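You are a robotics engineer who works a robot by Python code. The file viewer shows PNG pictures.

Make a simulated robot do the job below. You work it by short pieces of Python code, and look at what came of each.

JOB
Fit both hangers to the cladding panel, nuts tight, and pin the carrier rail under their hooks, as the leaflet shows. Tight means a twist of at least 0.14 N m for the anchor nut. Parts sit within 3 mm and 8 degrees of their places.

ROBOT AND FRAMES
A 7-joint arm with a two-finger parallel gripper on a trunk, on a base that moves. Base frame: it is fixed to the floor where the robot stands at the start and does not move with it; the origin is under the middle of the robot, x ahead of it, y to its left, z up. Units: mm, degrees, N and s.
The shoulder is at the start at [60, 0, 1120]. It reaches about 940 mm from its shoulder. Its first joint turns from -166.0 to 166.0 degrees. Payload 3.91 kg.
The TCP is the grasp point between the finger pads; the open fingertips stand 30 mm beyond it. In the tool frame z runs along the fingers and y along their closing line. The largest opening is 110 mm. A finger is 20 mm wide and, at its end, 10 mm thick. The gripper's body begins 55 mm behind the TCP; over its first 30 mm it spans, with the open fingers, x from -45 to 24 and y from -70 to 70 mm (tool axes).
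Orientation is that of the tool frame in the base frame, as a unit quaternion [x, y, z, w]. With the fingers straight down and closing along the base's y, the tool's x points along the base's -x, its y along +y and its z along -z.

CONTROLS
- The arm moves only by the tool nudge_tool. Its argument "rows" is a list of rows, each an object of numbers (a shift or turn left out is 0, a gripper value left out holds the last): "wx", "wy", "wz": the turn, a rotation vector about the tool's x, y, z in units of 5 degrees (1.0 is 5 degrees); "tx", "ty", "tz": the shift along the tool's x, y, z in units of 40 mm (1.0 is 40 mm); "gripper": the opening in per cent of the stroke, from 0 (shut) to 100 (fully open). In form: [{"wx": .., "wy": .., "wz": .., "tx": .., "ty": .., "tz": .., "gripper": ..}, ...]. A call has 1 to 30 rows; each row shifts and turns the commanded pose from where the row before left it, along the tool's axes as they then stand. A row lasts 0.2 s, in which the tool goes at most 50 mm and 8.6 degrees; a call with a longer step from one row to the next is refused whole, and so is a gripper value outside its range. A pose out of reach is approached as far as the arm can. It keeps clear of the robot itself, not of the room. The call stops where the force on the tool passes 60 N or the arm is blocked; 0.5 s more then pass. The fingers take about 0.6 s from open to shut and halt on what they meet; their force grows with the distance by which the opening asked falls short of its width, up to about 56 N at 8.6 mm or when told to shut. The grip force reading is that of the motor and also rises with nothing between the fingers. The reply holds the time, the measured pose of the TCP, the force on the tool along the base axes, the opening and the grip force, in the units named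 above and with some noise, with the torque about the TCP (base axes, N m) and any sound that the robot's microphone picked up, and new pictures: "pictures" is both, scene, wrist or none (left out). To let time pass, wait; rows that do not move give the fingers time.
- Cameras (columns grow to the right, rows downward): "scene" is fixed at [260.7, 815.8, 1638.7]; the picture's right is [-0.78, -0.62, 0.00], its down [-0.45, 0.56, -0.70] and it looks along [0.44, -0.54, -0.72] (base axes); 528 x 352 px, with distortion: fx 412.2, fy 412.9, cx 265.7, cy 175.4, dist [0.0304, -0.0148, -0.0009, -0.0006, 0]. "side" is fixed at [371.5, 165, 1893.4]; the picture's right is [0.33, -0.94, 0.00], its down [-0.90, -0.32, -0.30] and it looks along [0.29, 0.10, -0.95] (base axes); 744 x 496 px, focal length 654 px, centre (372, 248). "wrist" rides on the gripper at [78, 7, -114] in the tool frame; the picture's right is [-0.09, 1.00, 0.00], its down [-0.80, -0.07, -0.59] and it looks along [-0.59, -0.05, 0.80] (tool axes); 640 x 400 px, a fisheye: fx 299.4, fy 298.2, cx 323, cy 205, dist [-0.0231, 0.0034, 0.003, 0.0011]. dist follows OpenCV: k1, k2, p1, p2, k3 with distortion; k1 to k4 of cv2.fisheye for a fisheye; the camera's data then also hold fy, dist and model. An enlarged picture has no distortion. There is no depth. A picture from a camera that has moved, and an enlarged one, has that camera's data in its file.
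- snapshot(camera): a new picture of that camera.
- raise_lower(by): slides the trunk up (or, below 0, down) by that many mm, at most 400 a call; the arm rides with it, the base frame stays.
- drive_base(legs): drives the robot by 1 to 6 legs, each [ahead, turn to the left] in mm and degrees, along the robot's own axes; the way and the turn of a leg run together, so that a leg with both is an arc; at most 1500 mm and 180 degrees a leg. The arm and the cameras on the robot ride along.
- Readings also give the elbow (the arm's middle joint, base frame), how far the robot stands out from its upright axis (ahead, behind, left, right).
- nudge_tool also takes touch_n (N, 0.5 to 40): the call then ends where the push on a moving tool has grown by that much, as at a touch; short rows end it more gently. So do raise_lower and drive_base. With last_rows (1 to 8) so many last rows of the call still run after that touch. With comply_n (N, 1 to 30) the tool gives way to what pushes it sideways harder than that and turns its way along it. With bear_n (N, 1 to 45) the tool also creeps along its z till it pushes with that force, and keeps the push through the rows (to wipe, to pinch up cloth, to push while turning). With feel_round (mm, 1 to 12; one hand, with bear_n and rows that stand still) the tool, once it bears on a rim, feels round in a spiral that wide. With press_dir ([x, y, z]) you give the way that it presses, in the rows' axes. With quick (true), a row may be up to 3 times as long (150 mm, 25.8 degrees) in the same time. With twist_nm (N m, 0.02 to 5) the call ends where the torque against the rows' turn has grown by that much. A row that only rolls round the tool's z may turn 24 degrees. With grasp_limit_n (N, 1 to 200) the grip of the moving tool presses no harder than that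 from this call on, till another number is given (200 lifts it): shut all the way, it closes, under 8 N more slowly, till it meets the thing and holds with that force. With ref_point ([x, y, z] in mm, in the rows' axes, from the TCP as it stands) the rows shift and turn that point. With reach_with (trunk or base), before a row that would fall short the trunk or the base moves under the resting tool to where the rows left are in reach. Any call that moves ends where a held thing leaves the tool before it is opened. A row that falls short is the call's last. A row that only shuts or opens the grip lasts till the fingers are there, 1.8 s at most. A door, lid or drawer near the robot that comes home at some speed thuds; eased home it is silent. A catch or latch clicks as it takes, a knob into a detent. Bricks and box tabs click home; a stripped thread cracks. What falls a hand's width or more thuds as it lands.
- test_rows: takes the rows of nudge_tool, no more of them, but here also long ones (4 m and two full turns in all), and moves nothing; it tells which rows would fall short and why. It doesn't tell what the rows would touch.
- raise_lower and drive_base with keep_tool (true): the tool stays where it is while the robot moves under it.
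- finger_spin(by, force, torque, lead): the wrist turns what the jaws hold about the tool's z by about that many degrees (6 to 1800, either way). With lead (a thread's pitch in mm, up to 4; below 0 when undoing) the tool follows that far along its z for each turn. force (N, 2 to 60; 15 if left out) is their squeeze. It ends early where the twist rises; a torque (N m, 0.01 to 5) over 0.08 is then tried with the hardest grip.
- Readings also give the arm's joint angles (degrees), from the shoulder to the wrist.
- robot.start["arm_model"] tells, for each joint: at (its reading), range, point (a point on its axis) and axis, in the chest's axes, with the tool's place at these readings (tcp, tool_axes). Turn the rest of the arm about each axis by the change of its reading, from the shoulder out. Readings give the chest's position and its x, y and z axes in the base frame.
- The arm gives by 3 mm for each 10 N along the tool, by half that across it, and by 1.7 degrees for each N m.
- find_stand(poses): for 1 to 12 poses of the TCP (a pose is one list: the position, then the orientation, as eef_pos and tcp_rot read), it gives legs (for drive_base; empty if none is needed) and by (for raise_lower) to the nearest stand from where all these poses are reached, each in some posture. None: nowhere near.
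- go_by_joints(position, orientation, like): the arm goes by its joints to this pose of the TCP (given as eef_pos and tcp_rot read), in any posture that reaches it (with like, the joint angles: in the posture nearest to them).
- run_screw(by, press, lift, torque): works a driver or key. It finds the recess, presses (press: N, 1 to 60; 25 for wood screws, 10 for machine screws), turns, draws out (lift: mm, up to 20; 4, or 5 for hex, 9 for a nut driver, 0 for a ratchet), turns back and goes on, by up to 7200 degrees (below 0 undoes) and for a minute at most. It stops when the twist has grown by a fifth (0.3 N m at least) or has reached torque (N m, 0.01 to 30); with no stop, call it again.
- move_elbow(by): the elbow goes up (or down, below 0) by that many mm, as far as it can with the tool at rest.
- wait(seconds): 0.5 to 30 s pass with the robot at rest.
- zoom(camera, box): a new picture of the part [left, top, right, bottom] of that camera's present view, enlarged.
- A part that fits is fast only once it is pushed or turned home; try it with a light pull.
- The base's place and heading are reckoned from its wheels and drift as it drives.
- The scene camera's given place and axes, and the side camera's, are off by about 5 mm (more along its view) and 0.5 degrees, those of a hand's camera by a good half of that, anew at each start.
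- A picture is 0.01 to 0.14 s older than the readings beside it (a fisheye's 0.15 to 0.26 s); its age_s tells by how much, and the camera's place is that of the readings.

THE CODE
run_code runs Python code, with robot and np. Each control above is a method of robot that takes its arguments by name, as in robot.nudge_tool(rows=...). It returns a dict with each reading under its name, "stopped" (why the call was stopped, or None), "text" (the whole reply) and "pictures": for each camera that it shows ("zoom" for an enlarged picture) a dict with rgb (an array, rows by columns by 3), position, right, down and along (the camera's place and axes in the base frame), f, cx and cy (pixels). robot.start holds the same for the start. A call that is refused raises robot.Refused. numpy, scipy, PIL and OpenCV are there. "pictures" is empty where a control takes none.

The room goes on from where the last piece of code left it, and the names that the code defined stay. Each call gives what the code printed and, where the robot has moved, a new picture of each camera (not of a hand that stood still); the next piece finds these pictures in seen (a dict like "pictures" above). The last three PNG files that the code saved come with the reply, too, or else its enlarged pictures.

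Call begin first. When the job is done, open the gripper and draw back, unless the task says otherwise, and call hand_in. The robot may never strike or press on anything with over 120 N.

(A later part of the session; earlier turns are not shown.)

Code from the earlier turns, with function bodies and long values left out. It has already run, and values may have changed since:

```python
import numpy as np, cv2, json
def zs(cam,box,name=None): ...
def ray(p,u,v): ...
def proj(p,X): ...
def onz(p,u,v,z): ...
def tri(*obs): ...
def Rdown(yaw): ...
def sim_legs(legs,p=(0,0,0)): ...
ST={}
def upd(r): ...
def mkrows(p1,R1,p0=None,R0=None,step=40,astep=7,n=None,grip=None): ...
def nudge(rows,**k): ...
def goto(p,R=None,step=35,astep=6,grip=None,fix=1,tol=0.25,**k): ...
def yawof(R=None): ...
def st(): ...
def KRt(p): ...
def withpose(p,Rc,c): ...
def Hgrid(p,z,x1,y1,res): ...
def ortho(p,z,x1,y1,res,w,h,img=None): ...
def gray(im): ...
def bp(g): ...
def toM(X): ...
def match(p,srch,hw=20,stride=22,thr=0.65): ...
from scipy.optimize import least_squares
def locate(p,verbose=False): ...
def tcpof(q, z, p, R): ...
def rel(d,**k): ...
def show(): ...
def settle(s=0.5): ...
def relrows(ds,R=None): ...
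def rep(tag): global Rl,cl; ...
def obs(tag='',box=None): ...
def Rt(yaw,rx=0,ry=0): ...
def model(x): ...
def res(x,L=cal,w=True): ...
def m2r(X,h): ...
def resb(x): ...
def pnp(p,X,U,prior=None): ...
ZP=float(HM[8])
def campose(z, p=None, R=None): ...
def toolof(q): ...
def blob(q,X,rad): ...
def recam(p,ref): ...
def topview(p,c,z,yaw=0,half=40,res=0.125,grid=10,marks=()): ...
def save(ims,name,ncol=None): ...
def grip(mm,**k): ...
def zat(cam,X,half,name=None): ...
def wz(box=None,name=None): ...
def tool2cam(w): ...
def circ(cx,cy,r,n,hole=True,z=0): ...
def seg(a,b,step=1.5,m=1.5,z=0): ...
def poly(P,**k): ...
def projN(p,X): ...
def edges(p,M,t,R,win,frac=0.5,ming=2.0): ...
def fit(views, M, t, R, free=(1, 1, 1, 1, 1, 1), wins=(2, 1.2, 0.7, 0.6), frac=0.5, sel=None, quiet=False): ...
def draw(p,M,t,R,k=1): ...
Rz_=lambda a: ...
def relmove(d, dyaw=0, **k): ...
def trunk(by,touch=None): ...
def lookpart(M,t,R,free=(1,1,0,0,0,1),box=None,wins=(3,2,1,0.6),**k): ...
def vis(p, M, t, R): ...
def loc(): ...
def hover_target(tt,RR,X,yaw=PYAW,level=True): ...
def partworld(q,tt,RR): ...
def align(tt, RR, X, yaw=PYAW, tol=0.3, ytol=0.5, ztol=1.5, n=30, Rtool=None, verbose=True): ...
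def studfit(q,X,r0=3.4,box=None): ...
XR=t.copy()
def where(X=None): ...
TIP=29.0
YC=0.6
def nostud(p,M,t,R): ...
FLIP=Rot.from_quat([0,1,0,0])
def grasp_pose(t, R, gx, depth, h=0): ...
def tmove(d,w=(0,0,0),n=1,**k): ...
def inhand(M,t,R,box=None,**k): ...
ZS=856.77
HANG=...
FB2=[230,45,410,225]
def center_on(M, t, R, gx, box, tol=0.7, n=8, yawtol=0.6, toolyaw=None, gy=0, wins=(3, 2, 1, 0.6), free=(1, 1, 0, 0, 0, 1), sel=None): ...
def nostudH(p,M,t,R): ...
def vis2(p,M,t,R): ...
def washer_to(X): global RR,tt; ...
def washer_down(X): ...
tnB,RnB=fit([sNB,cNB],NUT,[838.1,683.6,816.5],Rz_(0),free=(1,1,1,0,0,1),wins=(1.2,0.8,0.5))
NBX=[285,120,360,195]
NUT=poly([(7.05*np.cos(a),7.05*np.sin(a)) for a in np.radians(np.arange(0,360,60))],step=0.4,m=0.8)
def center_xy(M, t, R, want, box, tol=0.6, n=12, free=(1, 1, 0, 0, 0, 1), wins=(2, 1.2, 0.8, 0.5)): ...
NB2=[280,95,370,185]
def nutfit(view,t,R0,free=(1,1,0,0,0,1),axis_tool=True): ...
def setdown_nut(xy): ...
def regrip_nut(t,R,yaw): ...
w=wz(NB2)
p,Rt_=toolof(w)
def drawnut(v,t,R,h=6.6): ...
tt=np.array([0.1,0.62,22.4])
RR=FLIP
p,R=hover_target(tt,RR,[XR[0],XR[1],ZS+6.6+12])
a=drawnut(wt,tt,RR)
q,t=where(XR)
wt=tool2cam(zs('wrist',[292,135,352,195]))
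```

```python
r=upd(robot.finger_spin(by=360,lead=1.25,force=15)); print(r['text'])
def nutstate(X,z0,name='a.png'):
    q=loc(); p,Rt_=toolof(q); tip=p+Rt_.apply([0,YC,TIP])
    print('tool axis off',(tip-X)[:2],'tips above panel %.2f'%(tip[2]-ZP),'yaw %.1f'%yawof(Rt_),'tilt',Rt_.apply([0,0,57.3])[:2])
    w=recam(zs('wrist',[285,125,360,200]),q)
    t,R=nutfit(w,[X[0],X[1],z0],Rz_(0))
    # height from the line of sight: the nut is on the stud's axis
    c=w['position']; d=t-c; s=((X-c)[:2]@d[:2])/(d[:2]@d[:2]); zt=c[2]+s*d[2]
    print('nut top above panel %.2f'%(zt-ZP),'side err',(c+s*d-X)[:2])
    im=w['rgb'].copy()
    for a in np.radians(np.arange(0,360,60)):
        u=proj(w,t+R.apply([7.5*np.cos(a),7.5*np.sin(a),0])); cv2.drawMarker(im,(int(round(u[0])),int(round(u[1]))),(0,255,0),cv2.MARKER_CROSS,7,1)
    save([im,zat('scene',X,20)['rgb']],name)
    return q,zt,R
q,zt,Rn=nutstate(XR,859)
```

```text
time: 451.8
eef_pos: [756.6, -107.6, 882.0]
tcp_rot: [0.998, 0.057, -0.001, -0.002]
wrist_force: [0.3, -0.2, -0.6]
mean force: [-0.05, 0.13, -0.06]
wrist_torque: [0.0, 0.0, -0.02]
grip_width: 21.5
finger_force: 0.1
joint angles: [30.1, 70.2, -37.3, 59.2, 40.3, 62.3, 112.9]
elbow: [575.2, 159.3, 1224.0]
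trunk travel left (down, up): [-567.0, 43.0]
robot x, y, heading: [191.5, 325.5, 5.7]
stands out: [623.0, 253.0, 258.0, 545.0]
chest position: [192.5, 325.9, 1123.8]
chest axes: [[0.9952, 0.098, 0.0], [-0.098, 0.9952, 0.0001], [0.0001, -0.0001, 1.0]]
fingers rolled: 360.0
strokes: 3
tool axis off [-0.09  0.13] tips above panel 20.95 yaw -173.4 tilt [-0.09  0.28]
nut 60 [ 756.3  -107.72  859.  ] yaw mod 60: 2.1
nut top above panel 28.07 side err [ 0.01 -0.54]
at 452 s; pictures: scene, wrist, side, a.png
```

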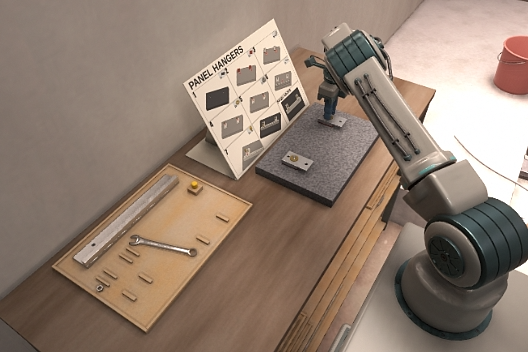

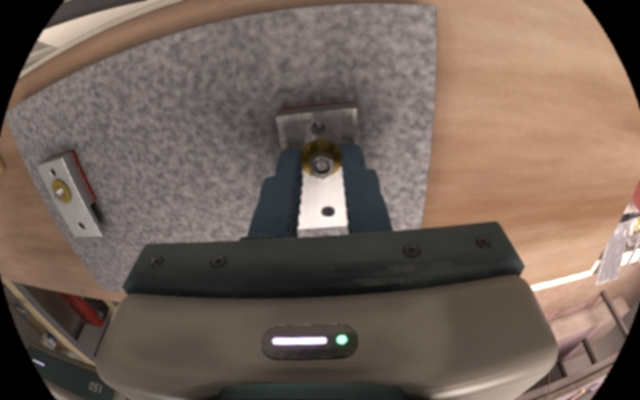

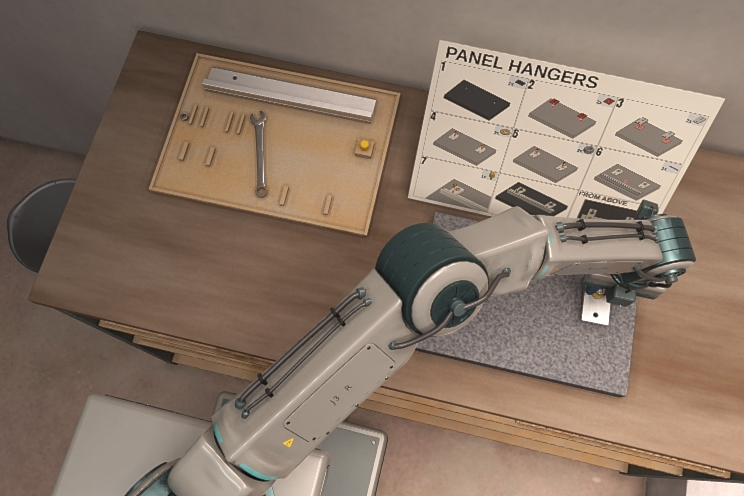

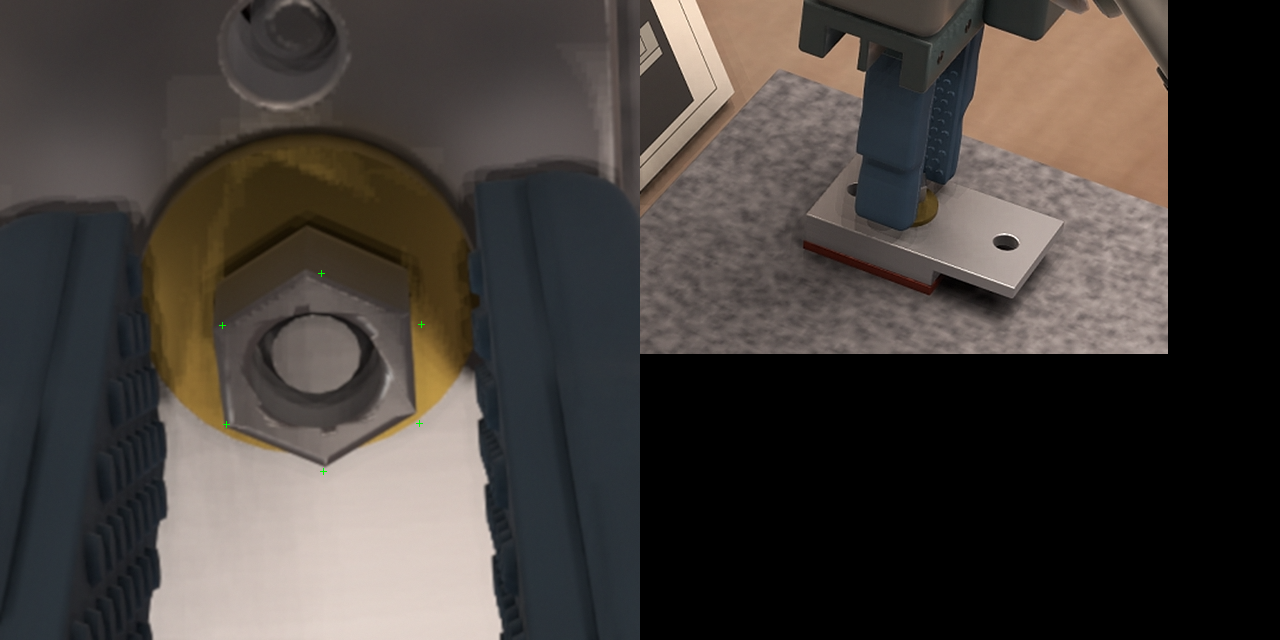

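```python
def nut_by_corners(w,px,X):
    px=np.array(px,float)
    def f(x):
        a=np.radians(x[1]+np.arange(len(px))*60*x_dir)
        return (projN(w,np.c_[X[0]+x[2]*np.cos(a),X[1]+x[2]*np.sin(a),np.full(len(px),x[0])])-px).ravel()
    best=None
    for x_dir in (1,-1):
        for a0 in range(0,360,60):
            s=least_squares(f,[858,a0,7.3])
            if best is None or s.cost<best.cost: best=s
    print('top above panel %.2f'%(best.x[0]-ZP),'angle %.1f r %.2f'%(best.x[1]%60,best.x[2]),'rms px %.1f'%np.sqrt(np.mean(best.fun**2)))
w=recam(zs('wrist',[285,125,360,200]),q)
nut_by_corners(w,[(306,270),(409,312),(416,414),(326,466),(225,426),(215,326)],XR)
r=upd(robot.finger_spin(by=720,lead=1.25,force=15)); print(r['text'])
q,zt,Rn=nutstate(XR,856.5)
```

```text
top above panel 27.48 angle 6.3 r -7.43 rms px 2.1
time: 495.1
eef_pos: [757.1, -108.5, 878.5]
tcp_rot: [0.999, 0.053, 0.001, -0.007]
wrist_force: [-0.6, -0.5, 1.4]
mean force: [-0.23, -0.07, 0.52]
wrist_torque: [0.01, 0.02, 0.03]
grip_width: 21.5
finger_force: 0.2
joint angles: [32.8, 69.2, -31.5, 58.6, 34.7, 60.9, 115.6]
elbow: [568.4, 150.7, 1228.4]
trunk travel left (down, up): [-569.0, 41.0]
robot x, y, heading: [191.5, 325.5, 5.7]
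stands out: [622.0, 253.0, 258.0, 547.0]
chest position: [192.5, 325.9, 1123.8]
chest axes: [[0.9952, 0.098, -0.0001], [-0.098, 0.9952, 0.0001], [0.0001, -0.0001, 1.0]]
fingers rolled: 720.0
strokes: 5
tool axis off [ 0.2  -0.06] tips above panel 17.86 yaw -173.9 tilt [0.1  0.85]
nut 38 [ 756.42 -107.39  856.5 ] yaw mod 60: 17.0
nut top above panel 25.33 side err [-0.   -0.22]
at 496 s; pictures: scene, wrist, side, a.png
```

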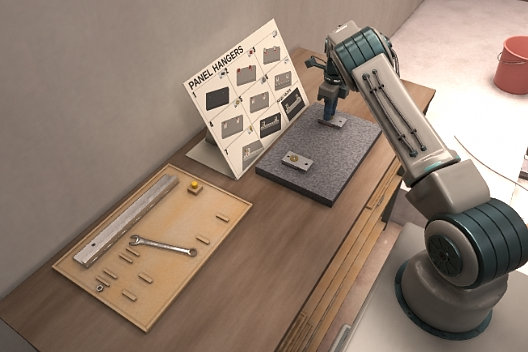

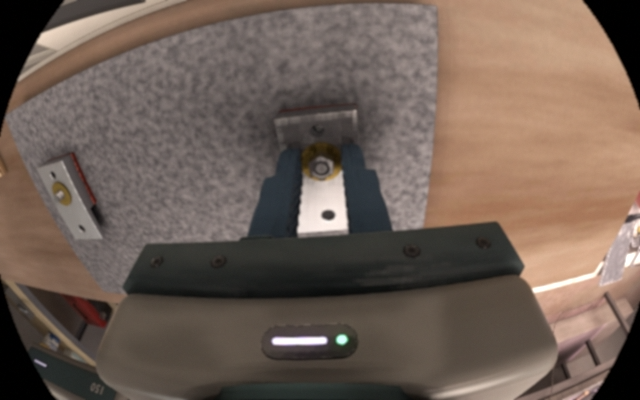

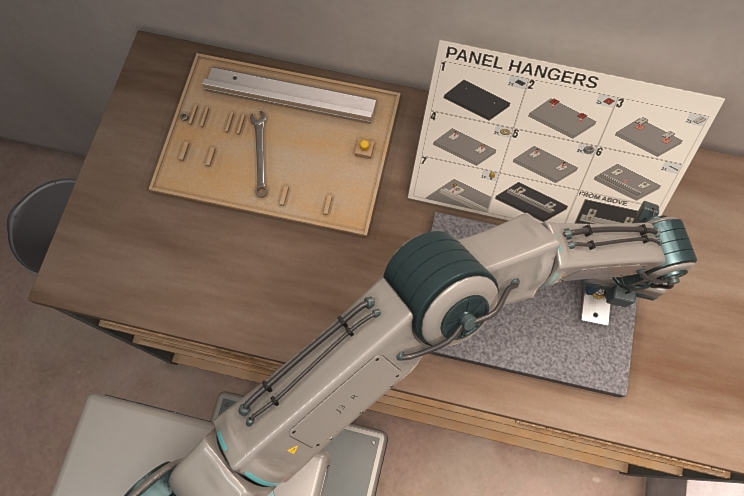

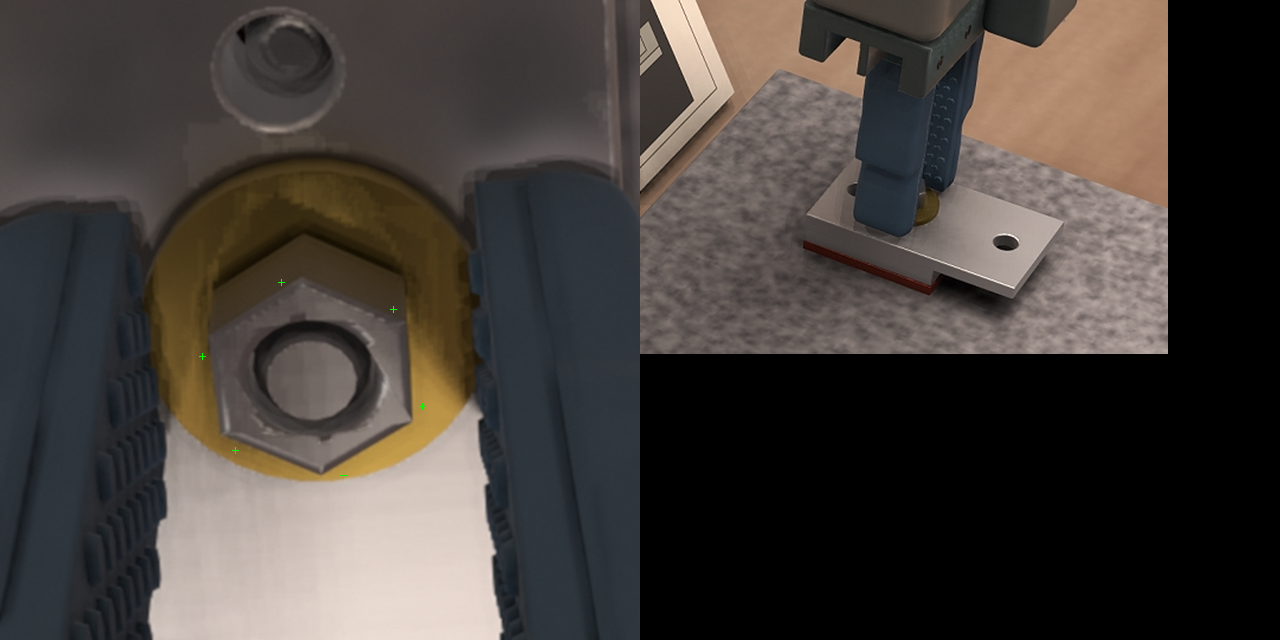

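```python
w=recam(zs('wrist',[285,125,360,200]),q)
nut_by_corners(w,[(302,278),(405,320),(412,421),(322,473),(221,433),(211,333)],XR)
TT0=np.array([0.05,YC,TIP])
def axis_over(X,h,yaw,ztol=0.5,tol=0.35):
    return align(TT0,FLIP,[X[0],X[1],ZP+h],tol=tol,ztol=ztol,Rtool=Rdown(yaw),ytol=1.0,verbose=False,n=40)
relmove([0,0,2.5])
q=axis_over(XR,20.2,-173.7); p,Rt_=toolof(q); print(p+Rt_.apply(TT0)-[XR[0],XR[1],ZP],Rt_.apply([0,0,57.3]),yawof(Rt_))
r=upd(robot.finger_spin(by=600,lead=1.25,force=15,torque=0.28)); print(r['text'])
q,zt,Rn=nutstate(XR,855)
```

```text
top above panel 24.90 angle 5.9 r 7.40 rms px 2.1
[ 0.34  0.05 20.04] [ -0.18   0.02 -57.3 ] -173.8986977850283
time: 541.8
eef_pos: [756.9, -108.5, 878.5]
tcp_rot: [0.453, 0.892, -0.005, -0.002]
wrist_force: [0.2, -0.3, -0.2]
mean force: [0.15, 0.12, -0.16]
wrist_torque: [0.0, -0.02, 0.04]
grip_width: 21.3
finger_force: 0.1
joint angles: [43.0, 65.3, -7.6, 59.2, 7.6, 56.0, 9.0]
elbow: [537.9, 110.9, 1249.2]
trunk travel left (down, up): [-569.0, 41.0]
robot x, y, heading: [191.5, 325.5, 5.7]
stands out: [581.0, 253.0, 258.0, 546.0]
chest position: [192.6, 325.9, 1123.8]
chest axes: [[0.9952, 0.098, -0.0001], [-0.098, 0.9952, 0.0001], [0.0001, -0.0001, 1.0]]
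fingers rolled: 600.0
strokes: 5
tool axis off [ 0.38 -0.57] tips above panel 18.93 yaw -53.8 tilt [-0.48 -0.44]
nut 54 [ 756.53 -107.52  855.  ] yaw mod 60: 18.5
nut top above panel 24.09 side err [-0.18 -0.1 ]
at 542 s; pictures: scene, wrist, side, a.png
```

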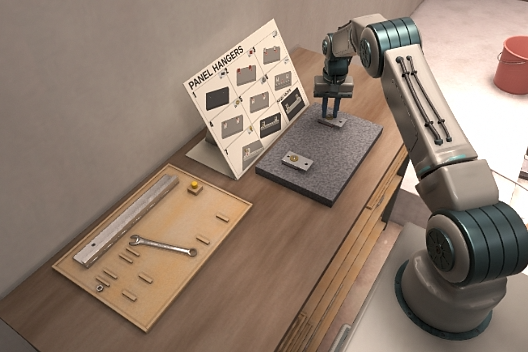

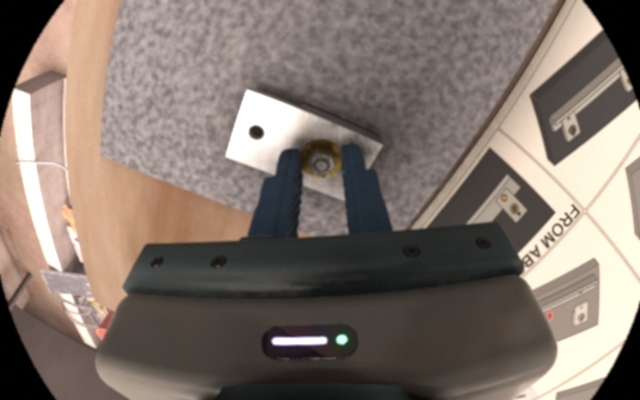

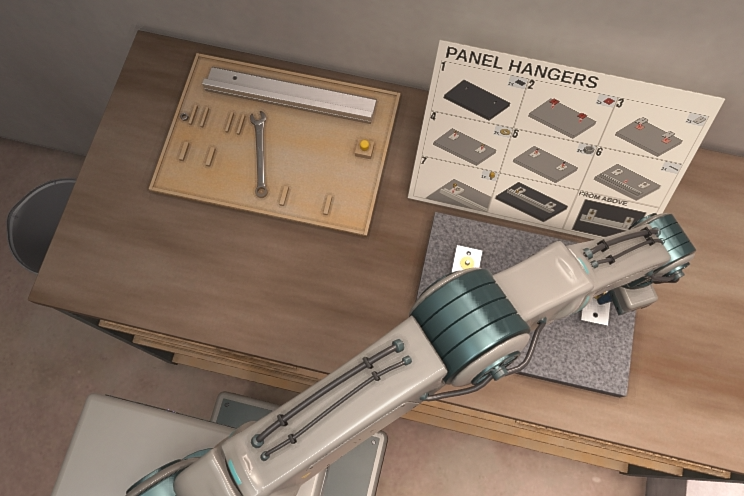

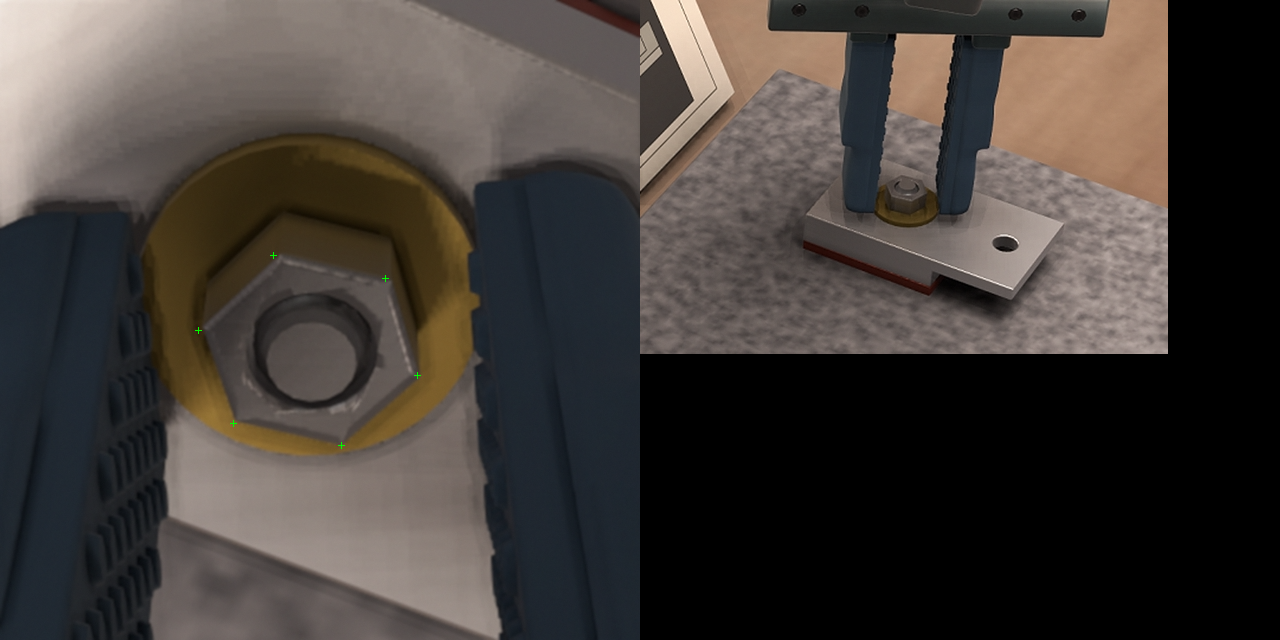

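```python
w=recam(zs('wrist',[285,125,360,200]),q)
nut_by_corners(w,[(279,255),(386,279),(416,376),(342,440),(237,420),(205,328)],XR)
def twist(n=4):
    T=[];F=[]
    for i in range(n):
        r=settle(); T.append(r['wrist_torque']); F.append(r['mean force'])
    return np.mean(T,0),np.mean(F,0)
q=axis_over(XR,18.6,-42.5,ztol=0.6); p,Rt_=toolof(q); print(p+Rt_.apply(TT0)-[XR[0],XR[1],ZP],yawof(Rt_))
print('free',twist())
r=grip(0,grasp_limit_n=200); print('gripped',twist(),ST['r']['grip_width'],ST['r']['finger_force'])
for i in range(4):
    r=tmove([0,0,0],w=[0,0,3]); T,F=twist(3); print(i,'yaw %.1f'%yawof(),'T',np.round(T,3).tolist(),'F',F,'g',ST['r']['grip_width'],ST['r']['finger_force'],r.get('sound',''))
    if abs(T[2])>0.22: break
save([wz([285,125,360,200])['rgb'],zat('scene',XR,20)['rgb']],'a.png')
```

```text
top above panel 23.90 angle 17.8 r 7.27 rms px 1.0
[-0.    0.16 18.45] -42.427326076256
free (array([ 0.  , -0.  ,  0.01]), array([-0.17,  0.01, -0.14]))
gripped (array([ 0.  ,  0.01, -0.02]), array([-0.62, -0.16,  0.49])) 11.9 56.1
0 yaw -45.3 T [-0.003, -0.02, 0.06] F [-0.59  0.01  0.35] g 11.9 55.9 
1 yaw -48.7 T [0.003, -0.017, 0.06] F [ 2.4  -1.7   0.51] g 11.9 55.7 
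2 yaw -51.4 T [0.01, -0.033, 0.047] F [ 2.56 -1.6   0.57] g 11.9 56.2 
3 yaw -54.5 T [-0.003, -0.043, 0.04] F [ 2.26 -2.12  0.56] g 11.9 56.3
at 557 s; pictures: scene, wrist, side, a.png
```

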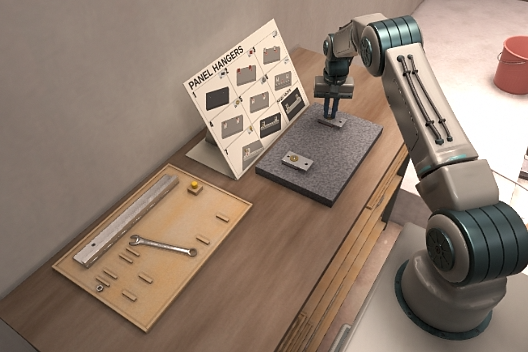

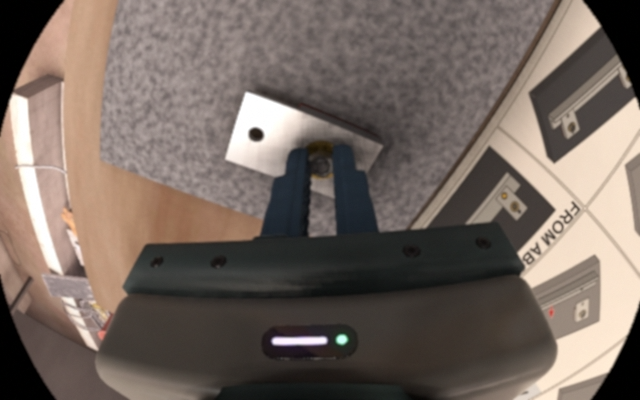

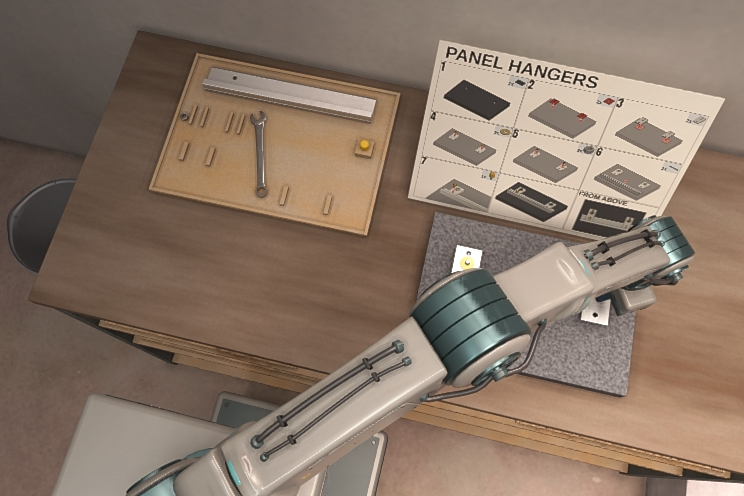

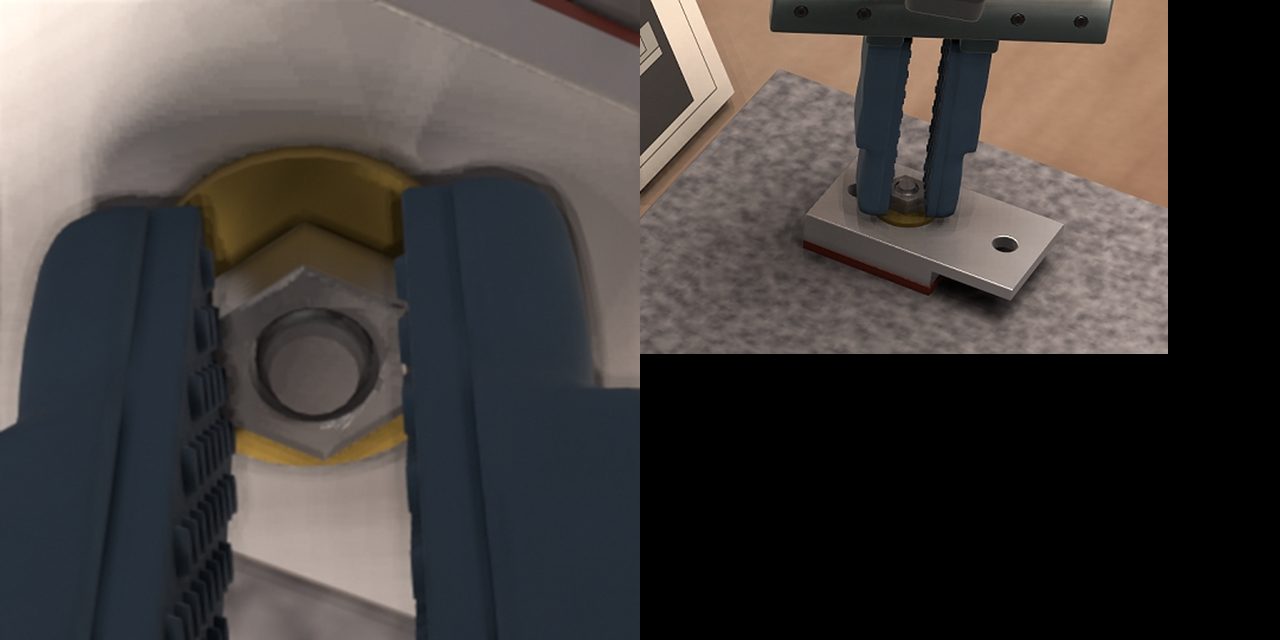

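```python
def tighten(step,n,lim):
    for i in range(n):
        r=tmove([0,0,0],w=[0,0,step]); T,F=twist(3); print(i,'yaw %.1f'%yawof(),'Tz %.3f'%T[2],T,'F',F,'g',ST['r']['grip_width'],ST['r']['finger_force'],r.get('sound',''),ST['r']['joint angles'][-1])
        if abs(T[2])>lim or r['stopped']: break
    return T
T=tighten(5,14,0.2)
save([wz([285,125,360,200])['rgb'],zat('scene',XR,20)['rgb']],'a.png')
```

```text
0 yaw -59.5 Tz 0.053 [-0.03  0.1   0.05] F [-0.01  0.16  0.48] g 11.9 55.6  13.6
1 yaw -64.4 Tz 0.077 [-0.   -0.03  0.08] F [-0.46  0.23  0.6 ] g 11.9 55.3  17.9
2 yaw -69.4 Tz 0.050 [-0.   -0.01  0.05] F [-2.26 -0.41  0.33] g 11.9 56.5  22.2
3 yaw -74.6 Tz 0.087 [0.01 0.01 0.09] F [-3.14  1.07  0.45] g 11.9 56.3  26.9
4 yaw -79.4 Tz 0.103 [-0.03 -0.05  0.1 ] F [-3.13  1.02  0.11] g 11.9 55.5  31.2
5 yaw -84.2 Tz 0.093 [ 0.01 -0.02  0.09] F [-3.21  1.05  0.41] g 11.9 56.4  35.4
6 yaw -89.5 Tz 0.063 [0.03 0.03 0.06] F [-0.27  0.36  0.23] g 11.9 55.7  40.1
7 yaw -94.3 Tz 0.093 [0.04 0.   0.09] F [-0.47  0.45  0.62] g 11.9 56.2  44.3
8 yaw -99.5 Tz 0.093 [-0.01 -0.06  0.09] F [-0.34  0.08  0.42] g 11.9 56.0  49.0
9 yaw -104.5 Tz 0.073 [ 0.01 -0.01  0.07] F [-0.95  1.14 -3.8 ] g 11.9 55.8  53.5
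10 yaw -109.3 Tz 0.080 [ 0.02 -0.02  0.08] F [-1.38  1.15 -4.05] g 12.0 56.3  57.7
11 yaw -114.3 Tz 0.133 [ 0.07 -0.03  0.13] F [-1.18  1.48 -3.73] g 12.0 56.2  62.3
12 yaw -119.5 Tz 0.090 [-0.03 -0.05  0.09] F [-1.55  0.84 -4.1 ] g 12.0 56.1  67.0
13 yaw -124.3 Tz 0.160 [0.06 0.03 0.16] F [-1.17  1.33 -2.42] g 12.0 56.1  71.2
at 586 s; pictures: scene, wrist, side, a.png
```

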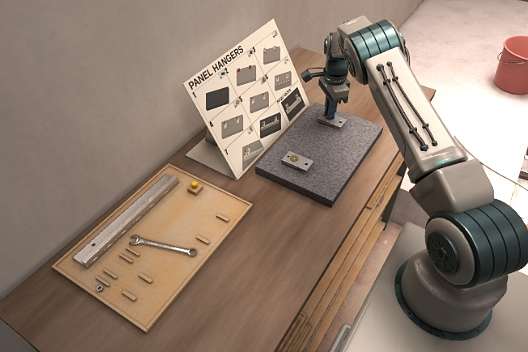

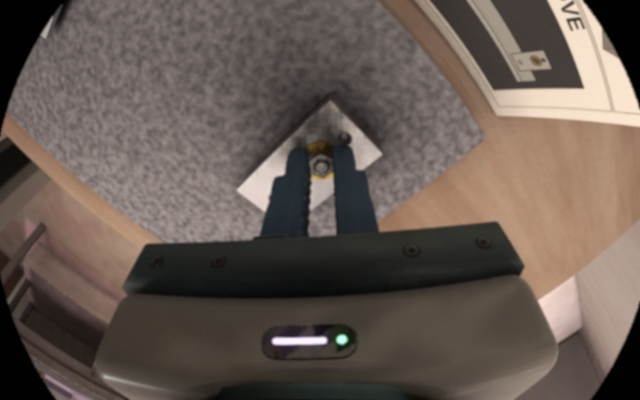

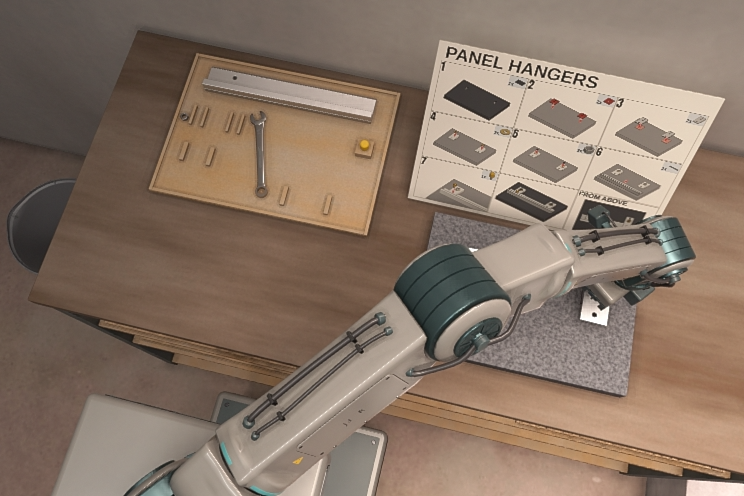

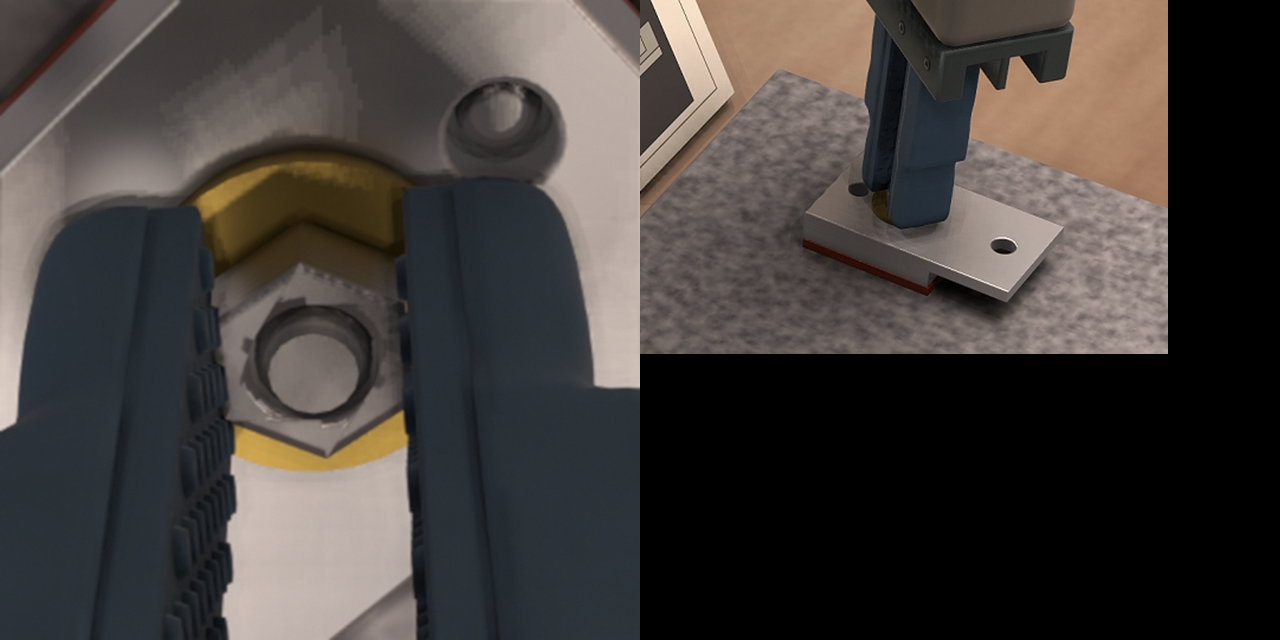

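```python
T=tighten(6,14,0.25)
print(twist(8))
save([wz([285,125,360,200])['rgb'],zat('scene',XR,20)['rgb']],'a.png')
```

```text
0 yaw -130.2 Tz 0.130 [0.05 0.04 0.13] F [-0.82  0.79 -3.91] g 12.0 55.6  76.5
1 yaw -136.5 Tz 0.150 [-0.01 -0.07  0.15] F [ 1.05 -1.92 -1.06] g 12.0 56.6  82.1
2 yaw -142.3 Tz 0.133 [-0.11 -0.09  0.13] F [ 1.76 -2.13 -3.14] g 12.1 56.2  87.6
3 yaw -148.1 Tz 0.173 [-0.12 -0.06  0.17] F [ 1.8  -2.02 -3.36] g 12.2 56.2  92.8
4 yaw -154.2 Tz 0.163 [-0.11 -0.1   0.16] F [ 1.35 -2.53 -0.91] g 12.2 55.8  98.3
5 yaw -159.9 Tz 0.383 [ 0.06 -0.03  0.38] F [ 1.92 -2.41 -2.77] g 12.2 56.6  103.6
(array([ 0.05, -0.02,  0.31]), array([ 1.9 , -2.3 , -3.04]))
at 602 s; pictures: scene, wrist, side, a.png
```

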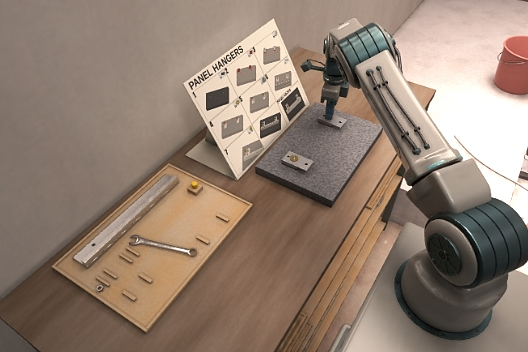

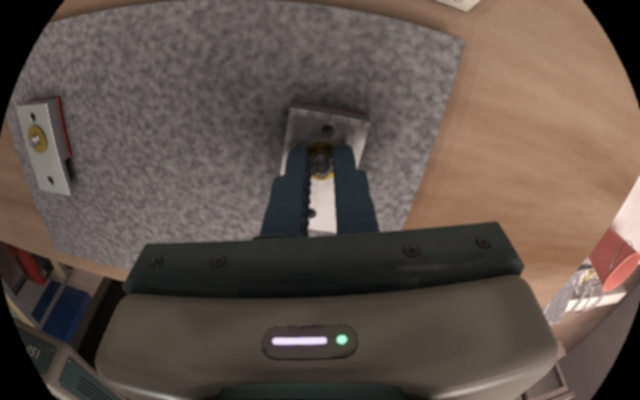

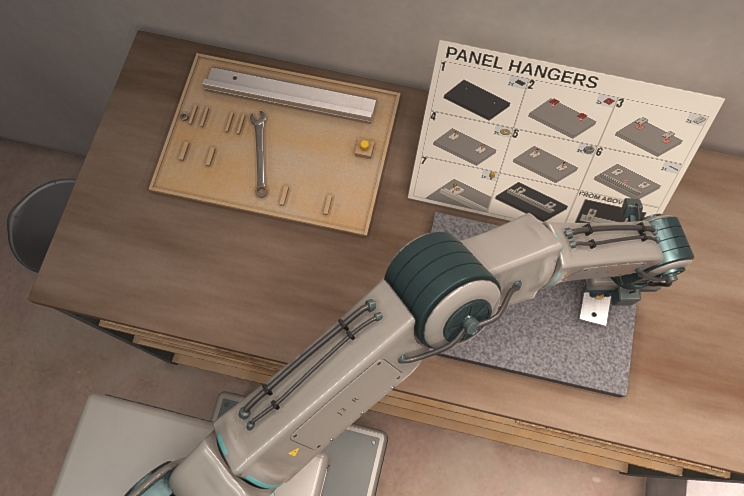

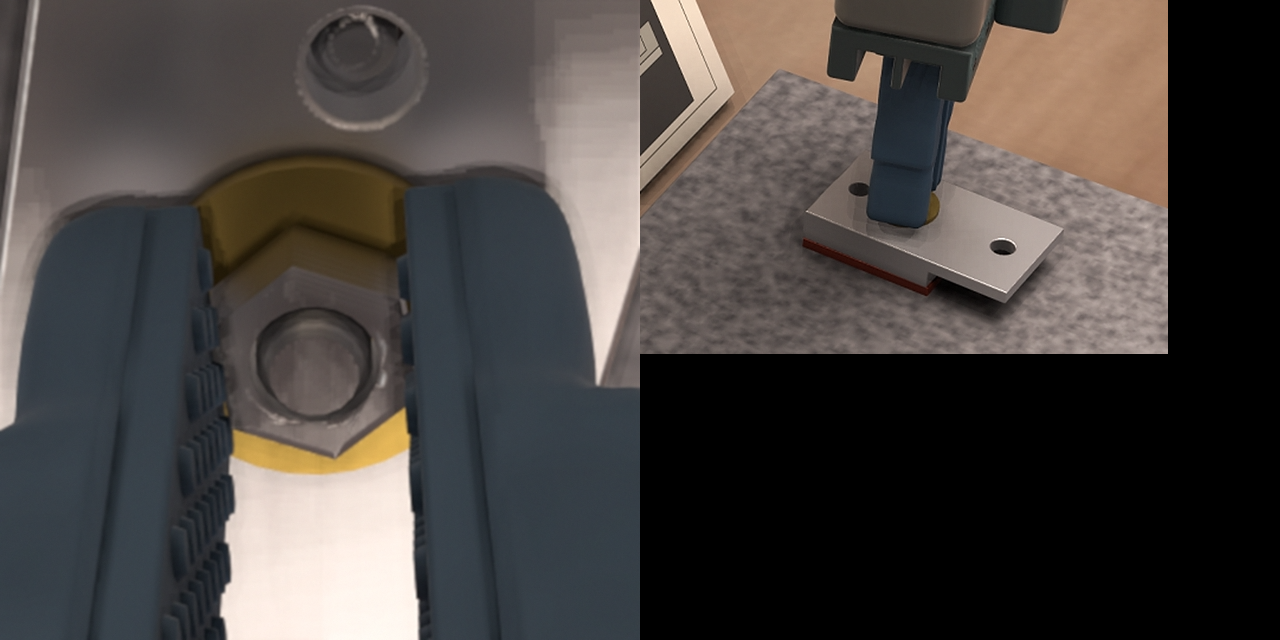

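```python
KNOWN=set(ST['r'].keys())|{'joints allow a turn about the tool\'s z of','fingers rolled','strokes'}
_upd=upd
def upd(r):
    new=[k for k in r.keys() if k not in KNOWN]
    if new: print('NEW',{k:r[k] for k in new})
    return _upd(r)
print(KNOWN)
r=grip(26); r=trunk(16); r=goto([757,-107,905],fix=0)
r=goto([757,-107,905],Rdown(-80),fix=0); r=goto([765,-106,897],Rdown(6.5),fix=0)
q=loc(); w=recam(wz(FB2),q)
def nowash(p,M,t,R): return (np.abs(M[:,1])>6)|(M[:,0]<-15)|(M[:,0]>24)
t,R=fit([w],HANG,[XR[0],XR[1],ZP+15.3],Rz_(4),wins=(2,1,0.6),sel=nowash); print(t-XR,t[2]-ZP); HR=(t,R)
c=zat('scene',XR+[-10,0,-10],18)
save([draw(w,HANG,t,R),zs('wrist',[285,100,360,175])['rgb'],c['rgb']],'a.png'); st()
```

```text
{'stopped', 'mean force', 'grip_width', 'tcp_rot', 'fingers rolled', 'wrist_torque', 'elbow', 'eef_pos', 'chest position', 'text', 'wrist_force', 'trunk travel left (down, up)', 'chest axes', 'strokes', 'finger_force', 'joint angles', 'time', 'robot x, y, heading', 'pictures', "joints allow a turn about the tool's z of", 'stands out'}
fit n 160 med 0.043 t [ 756.41 -106.94  846.22] yaw,pitch,roll [ 4.24 -0.47  0.3 ]
[ -0.15   0.23 -10.54] 14.789427412970895
p [ 762.6 -105.1  898.6] yaw 6.31 z [ -0.01   0.11 -57.3 ] F [-0.1, -0.7, -0.1] T [-0.01, 0.0, 0.0] g 26.4 0.0 J [48.5, 65.4, 4.7, 58.0, -5.0, 56.8, -44.4]
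at 612 s; pictures: scene, wrist, side, a.png
```

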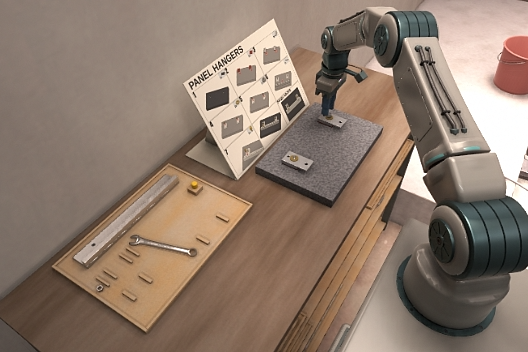

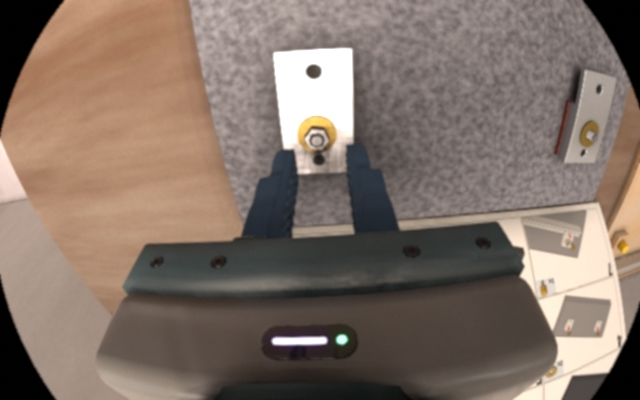

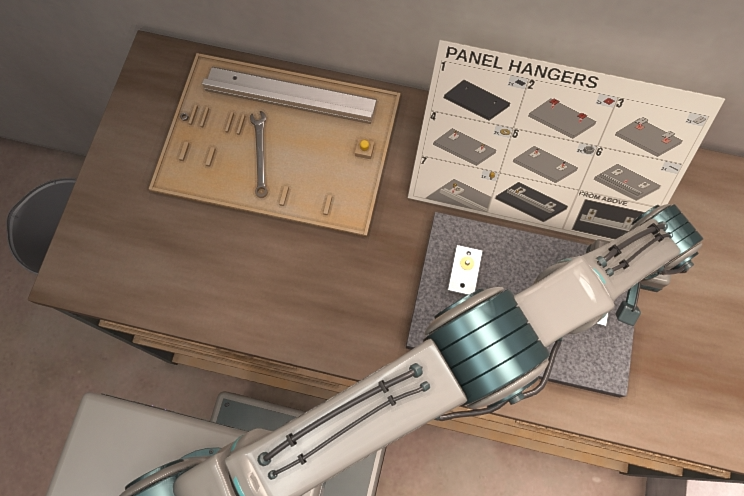

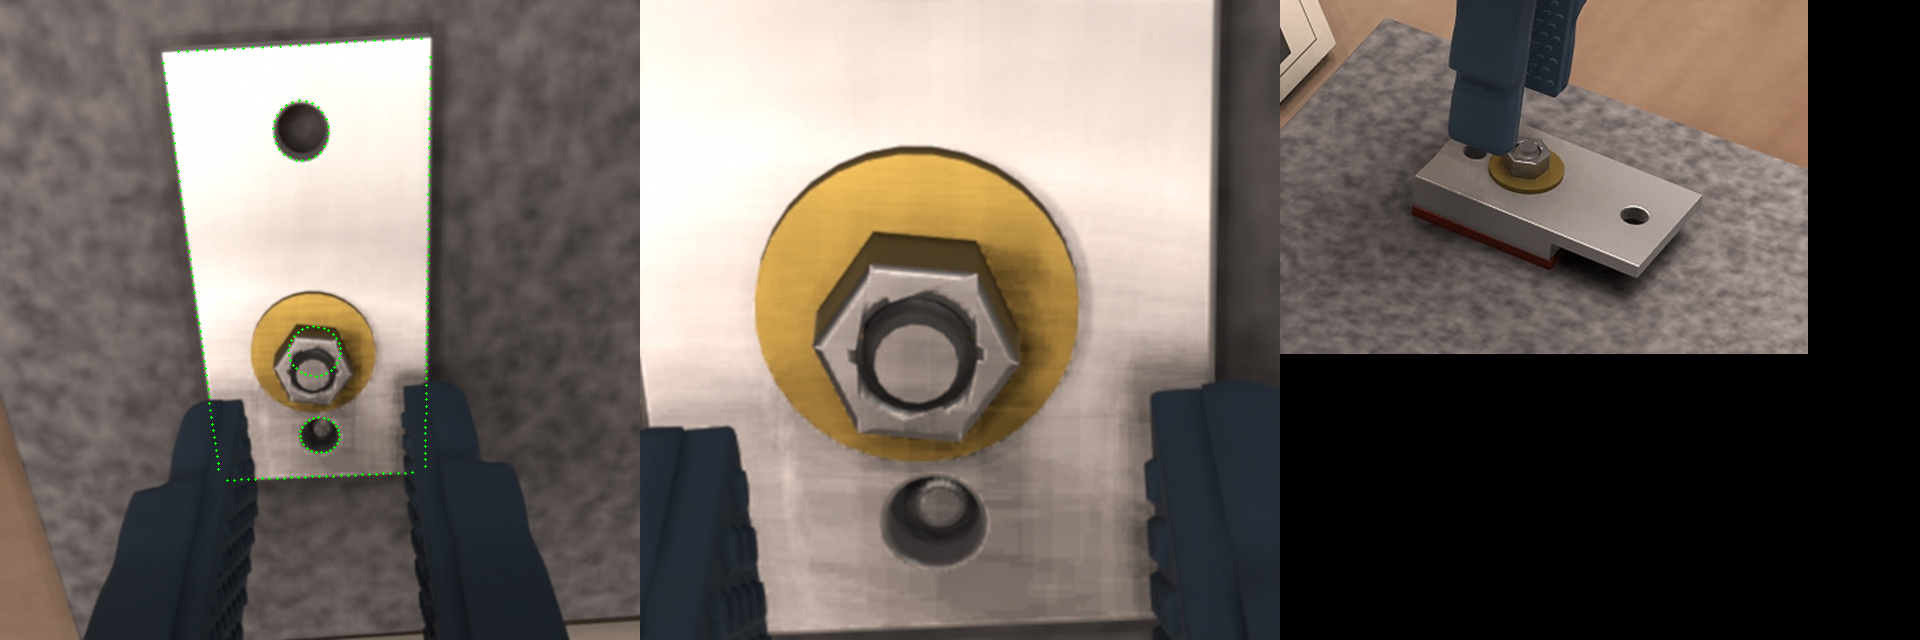

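```python
r=goto([755,-100,945],fix=0)
r=goto([745,380,945],Rdown(6.5),fix=0,grip=23)
r=goto([830,670,930],Rdown(96.5),fix=0)
tnBc=np.array([839.5,685.8,816.8])
Rg=Rdown(96.5); pg=tnBc+[0,0,12]-Rg.apply([0,YC,TIP])
r=goto(pg+[0,0,15],Rg,fix=0); r=goto(pg,Rg,fix=0); settle(); st()
w=wz(NB2); t,R=nutfit(w,tnBc,Rz_(-2))
w,t,R,e=center_xy(NUT,t,R,(0,YC),NB2,tol=0.6)
w2=wz([260,80,390,210]); tip=toolof(w2)[0]+toolof(w2)[1].apply([0,YC,TIP])
im=topview(w2,tip,816,6.5,half=30,res=0.1,grid=5)
save([draw(w,NUT,t,R),im,zat('scene',tnB+[0,0,15],25)['rgb']],'a.png')
```

```text
p [842.3 684.3 859.6] yaw 96.32 z [  0.31   0.18 -57.3 ] F [0.6, 0.3, -0.5] T [-0.02, 0.02, 0.01] g 23.0 0.2 J [-16.0, 73.1, 22.1, 51.9, -24.9, 58.4, -54.4] 
nut 70 [839.9  684.71 816.8 ] yaw mod 60: 60.0
0 part [840.05 684.75 816.8 ] -53.80 e [ -1.47   0.43 -13.84]
1 part [839.51 684.91 816.8 ] -60.18 e [  1.15  -0.89 -14.35]
2 part [839.65 685.46 816.8 ] -117.30 e [  0.12  -0.17 -14.44]
at 625 s; pictures: scene, wrist, side, a.png
```

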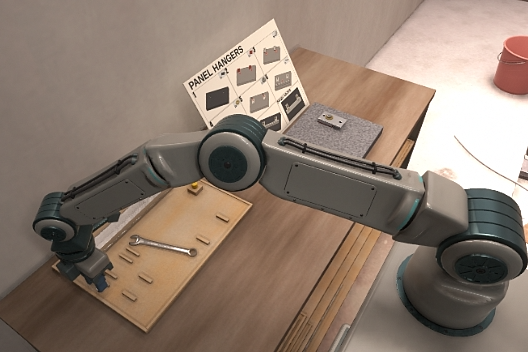

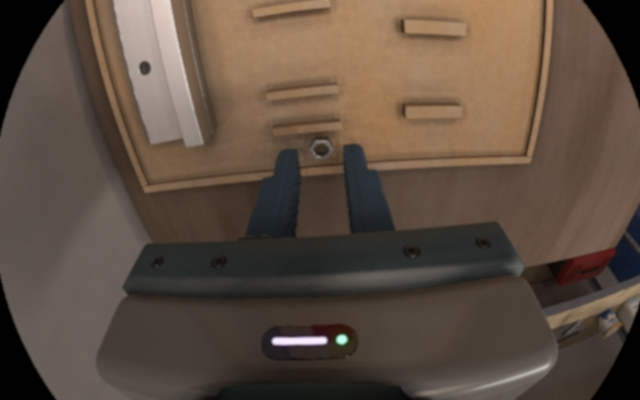

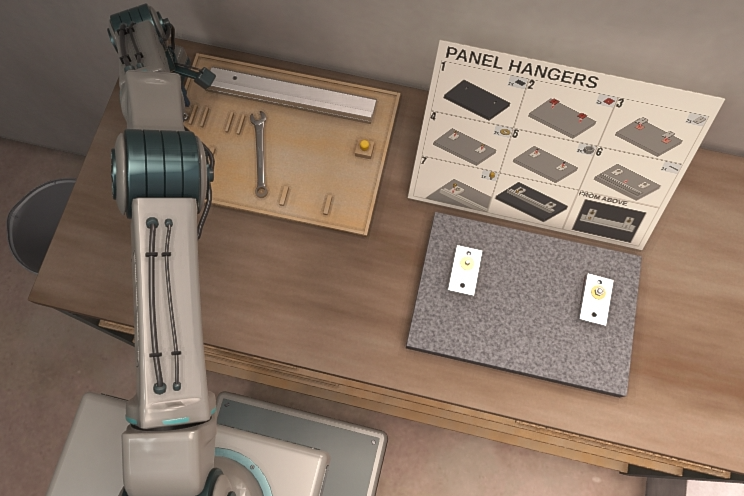

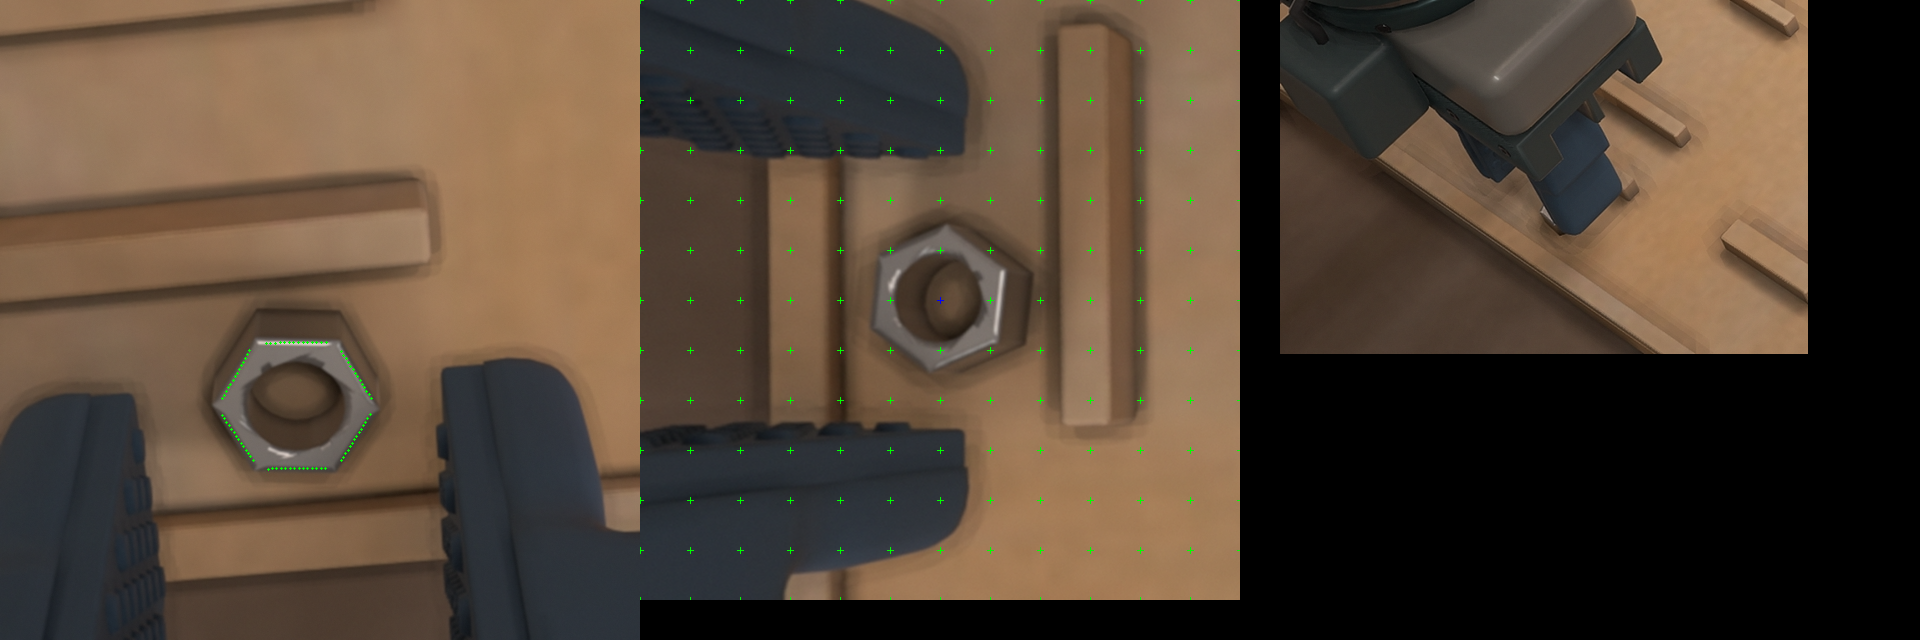

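```python
r=trunk(-25,touch=3); st()
if ST['p'][2]<841.5:
    r=grip(0,grasp_limit_n=15); settle(); st()
    r=trunk(25); settle()
    wt=tool2cam(zs('wrist',NBX)); tt,RR=nutfit(wt,[0,YC,22.4],FLIP); st()
    save([draw(wt,NUT,tt,RR),zat('scene',ST['p']-[0,0,25],25)['rgb']],'a.png')
```

```text
STOP: the force on the tool changed by as much as was asked; the commanded pose is now the measured one
p [838.6 685.3 839.1] yaw 96.32 z [  0.31   0.18 -57.3 ] F [-0.2, 1.2, 1.2] T [0.0, 0.01, -0.01] g 23.0 0.0 J [-15.7, 72.9, 22.9, 52.5, -25.8, 58.3, -53.7] 
p [838.6 685.6 839.1] yaw 96.32 z [  0.31   0.18 -57.3 ] F [-0.5, -0.5, 0.4] T [0.01, -0.01, 0.01] g 14.0 14.7 J [-15.8, 72.9, 22.9, 52.5, -25.8, 58.3, -53.7] 
nut 62 [ 1.19  0.65 22.4 ] yaw mod 60: 37.2
p [839.3 685.7 864.3] yaw 96.32 z [  0.31   0.18 -57.3 ] F [0.1, -0.5, -0.5] T [0.02, 0.01, -0.02] g 14.0 14.4 J [-15.6, 73.0, 23.2, 52.6, -26.2, 58.2, -53.5]
at 630 s; pictures: scene, wrist, side, a.png
```

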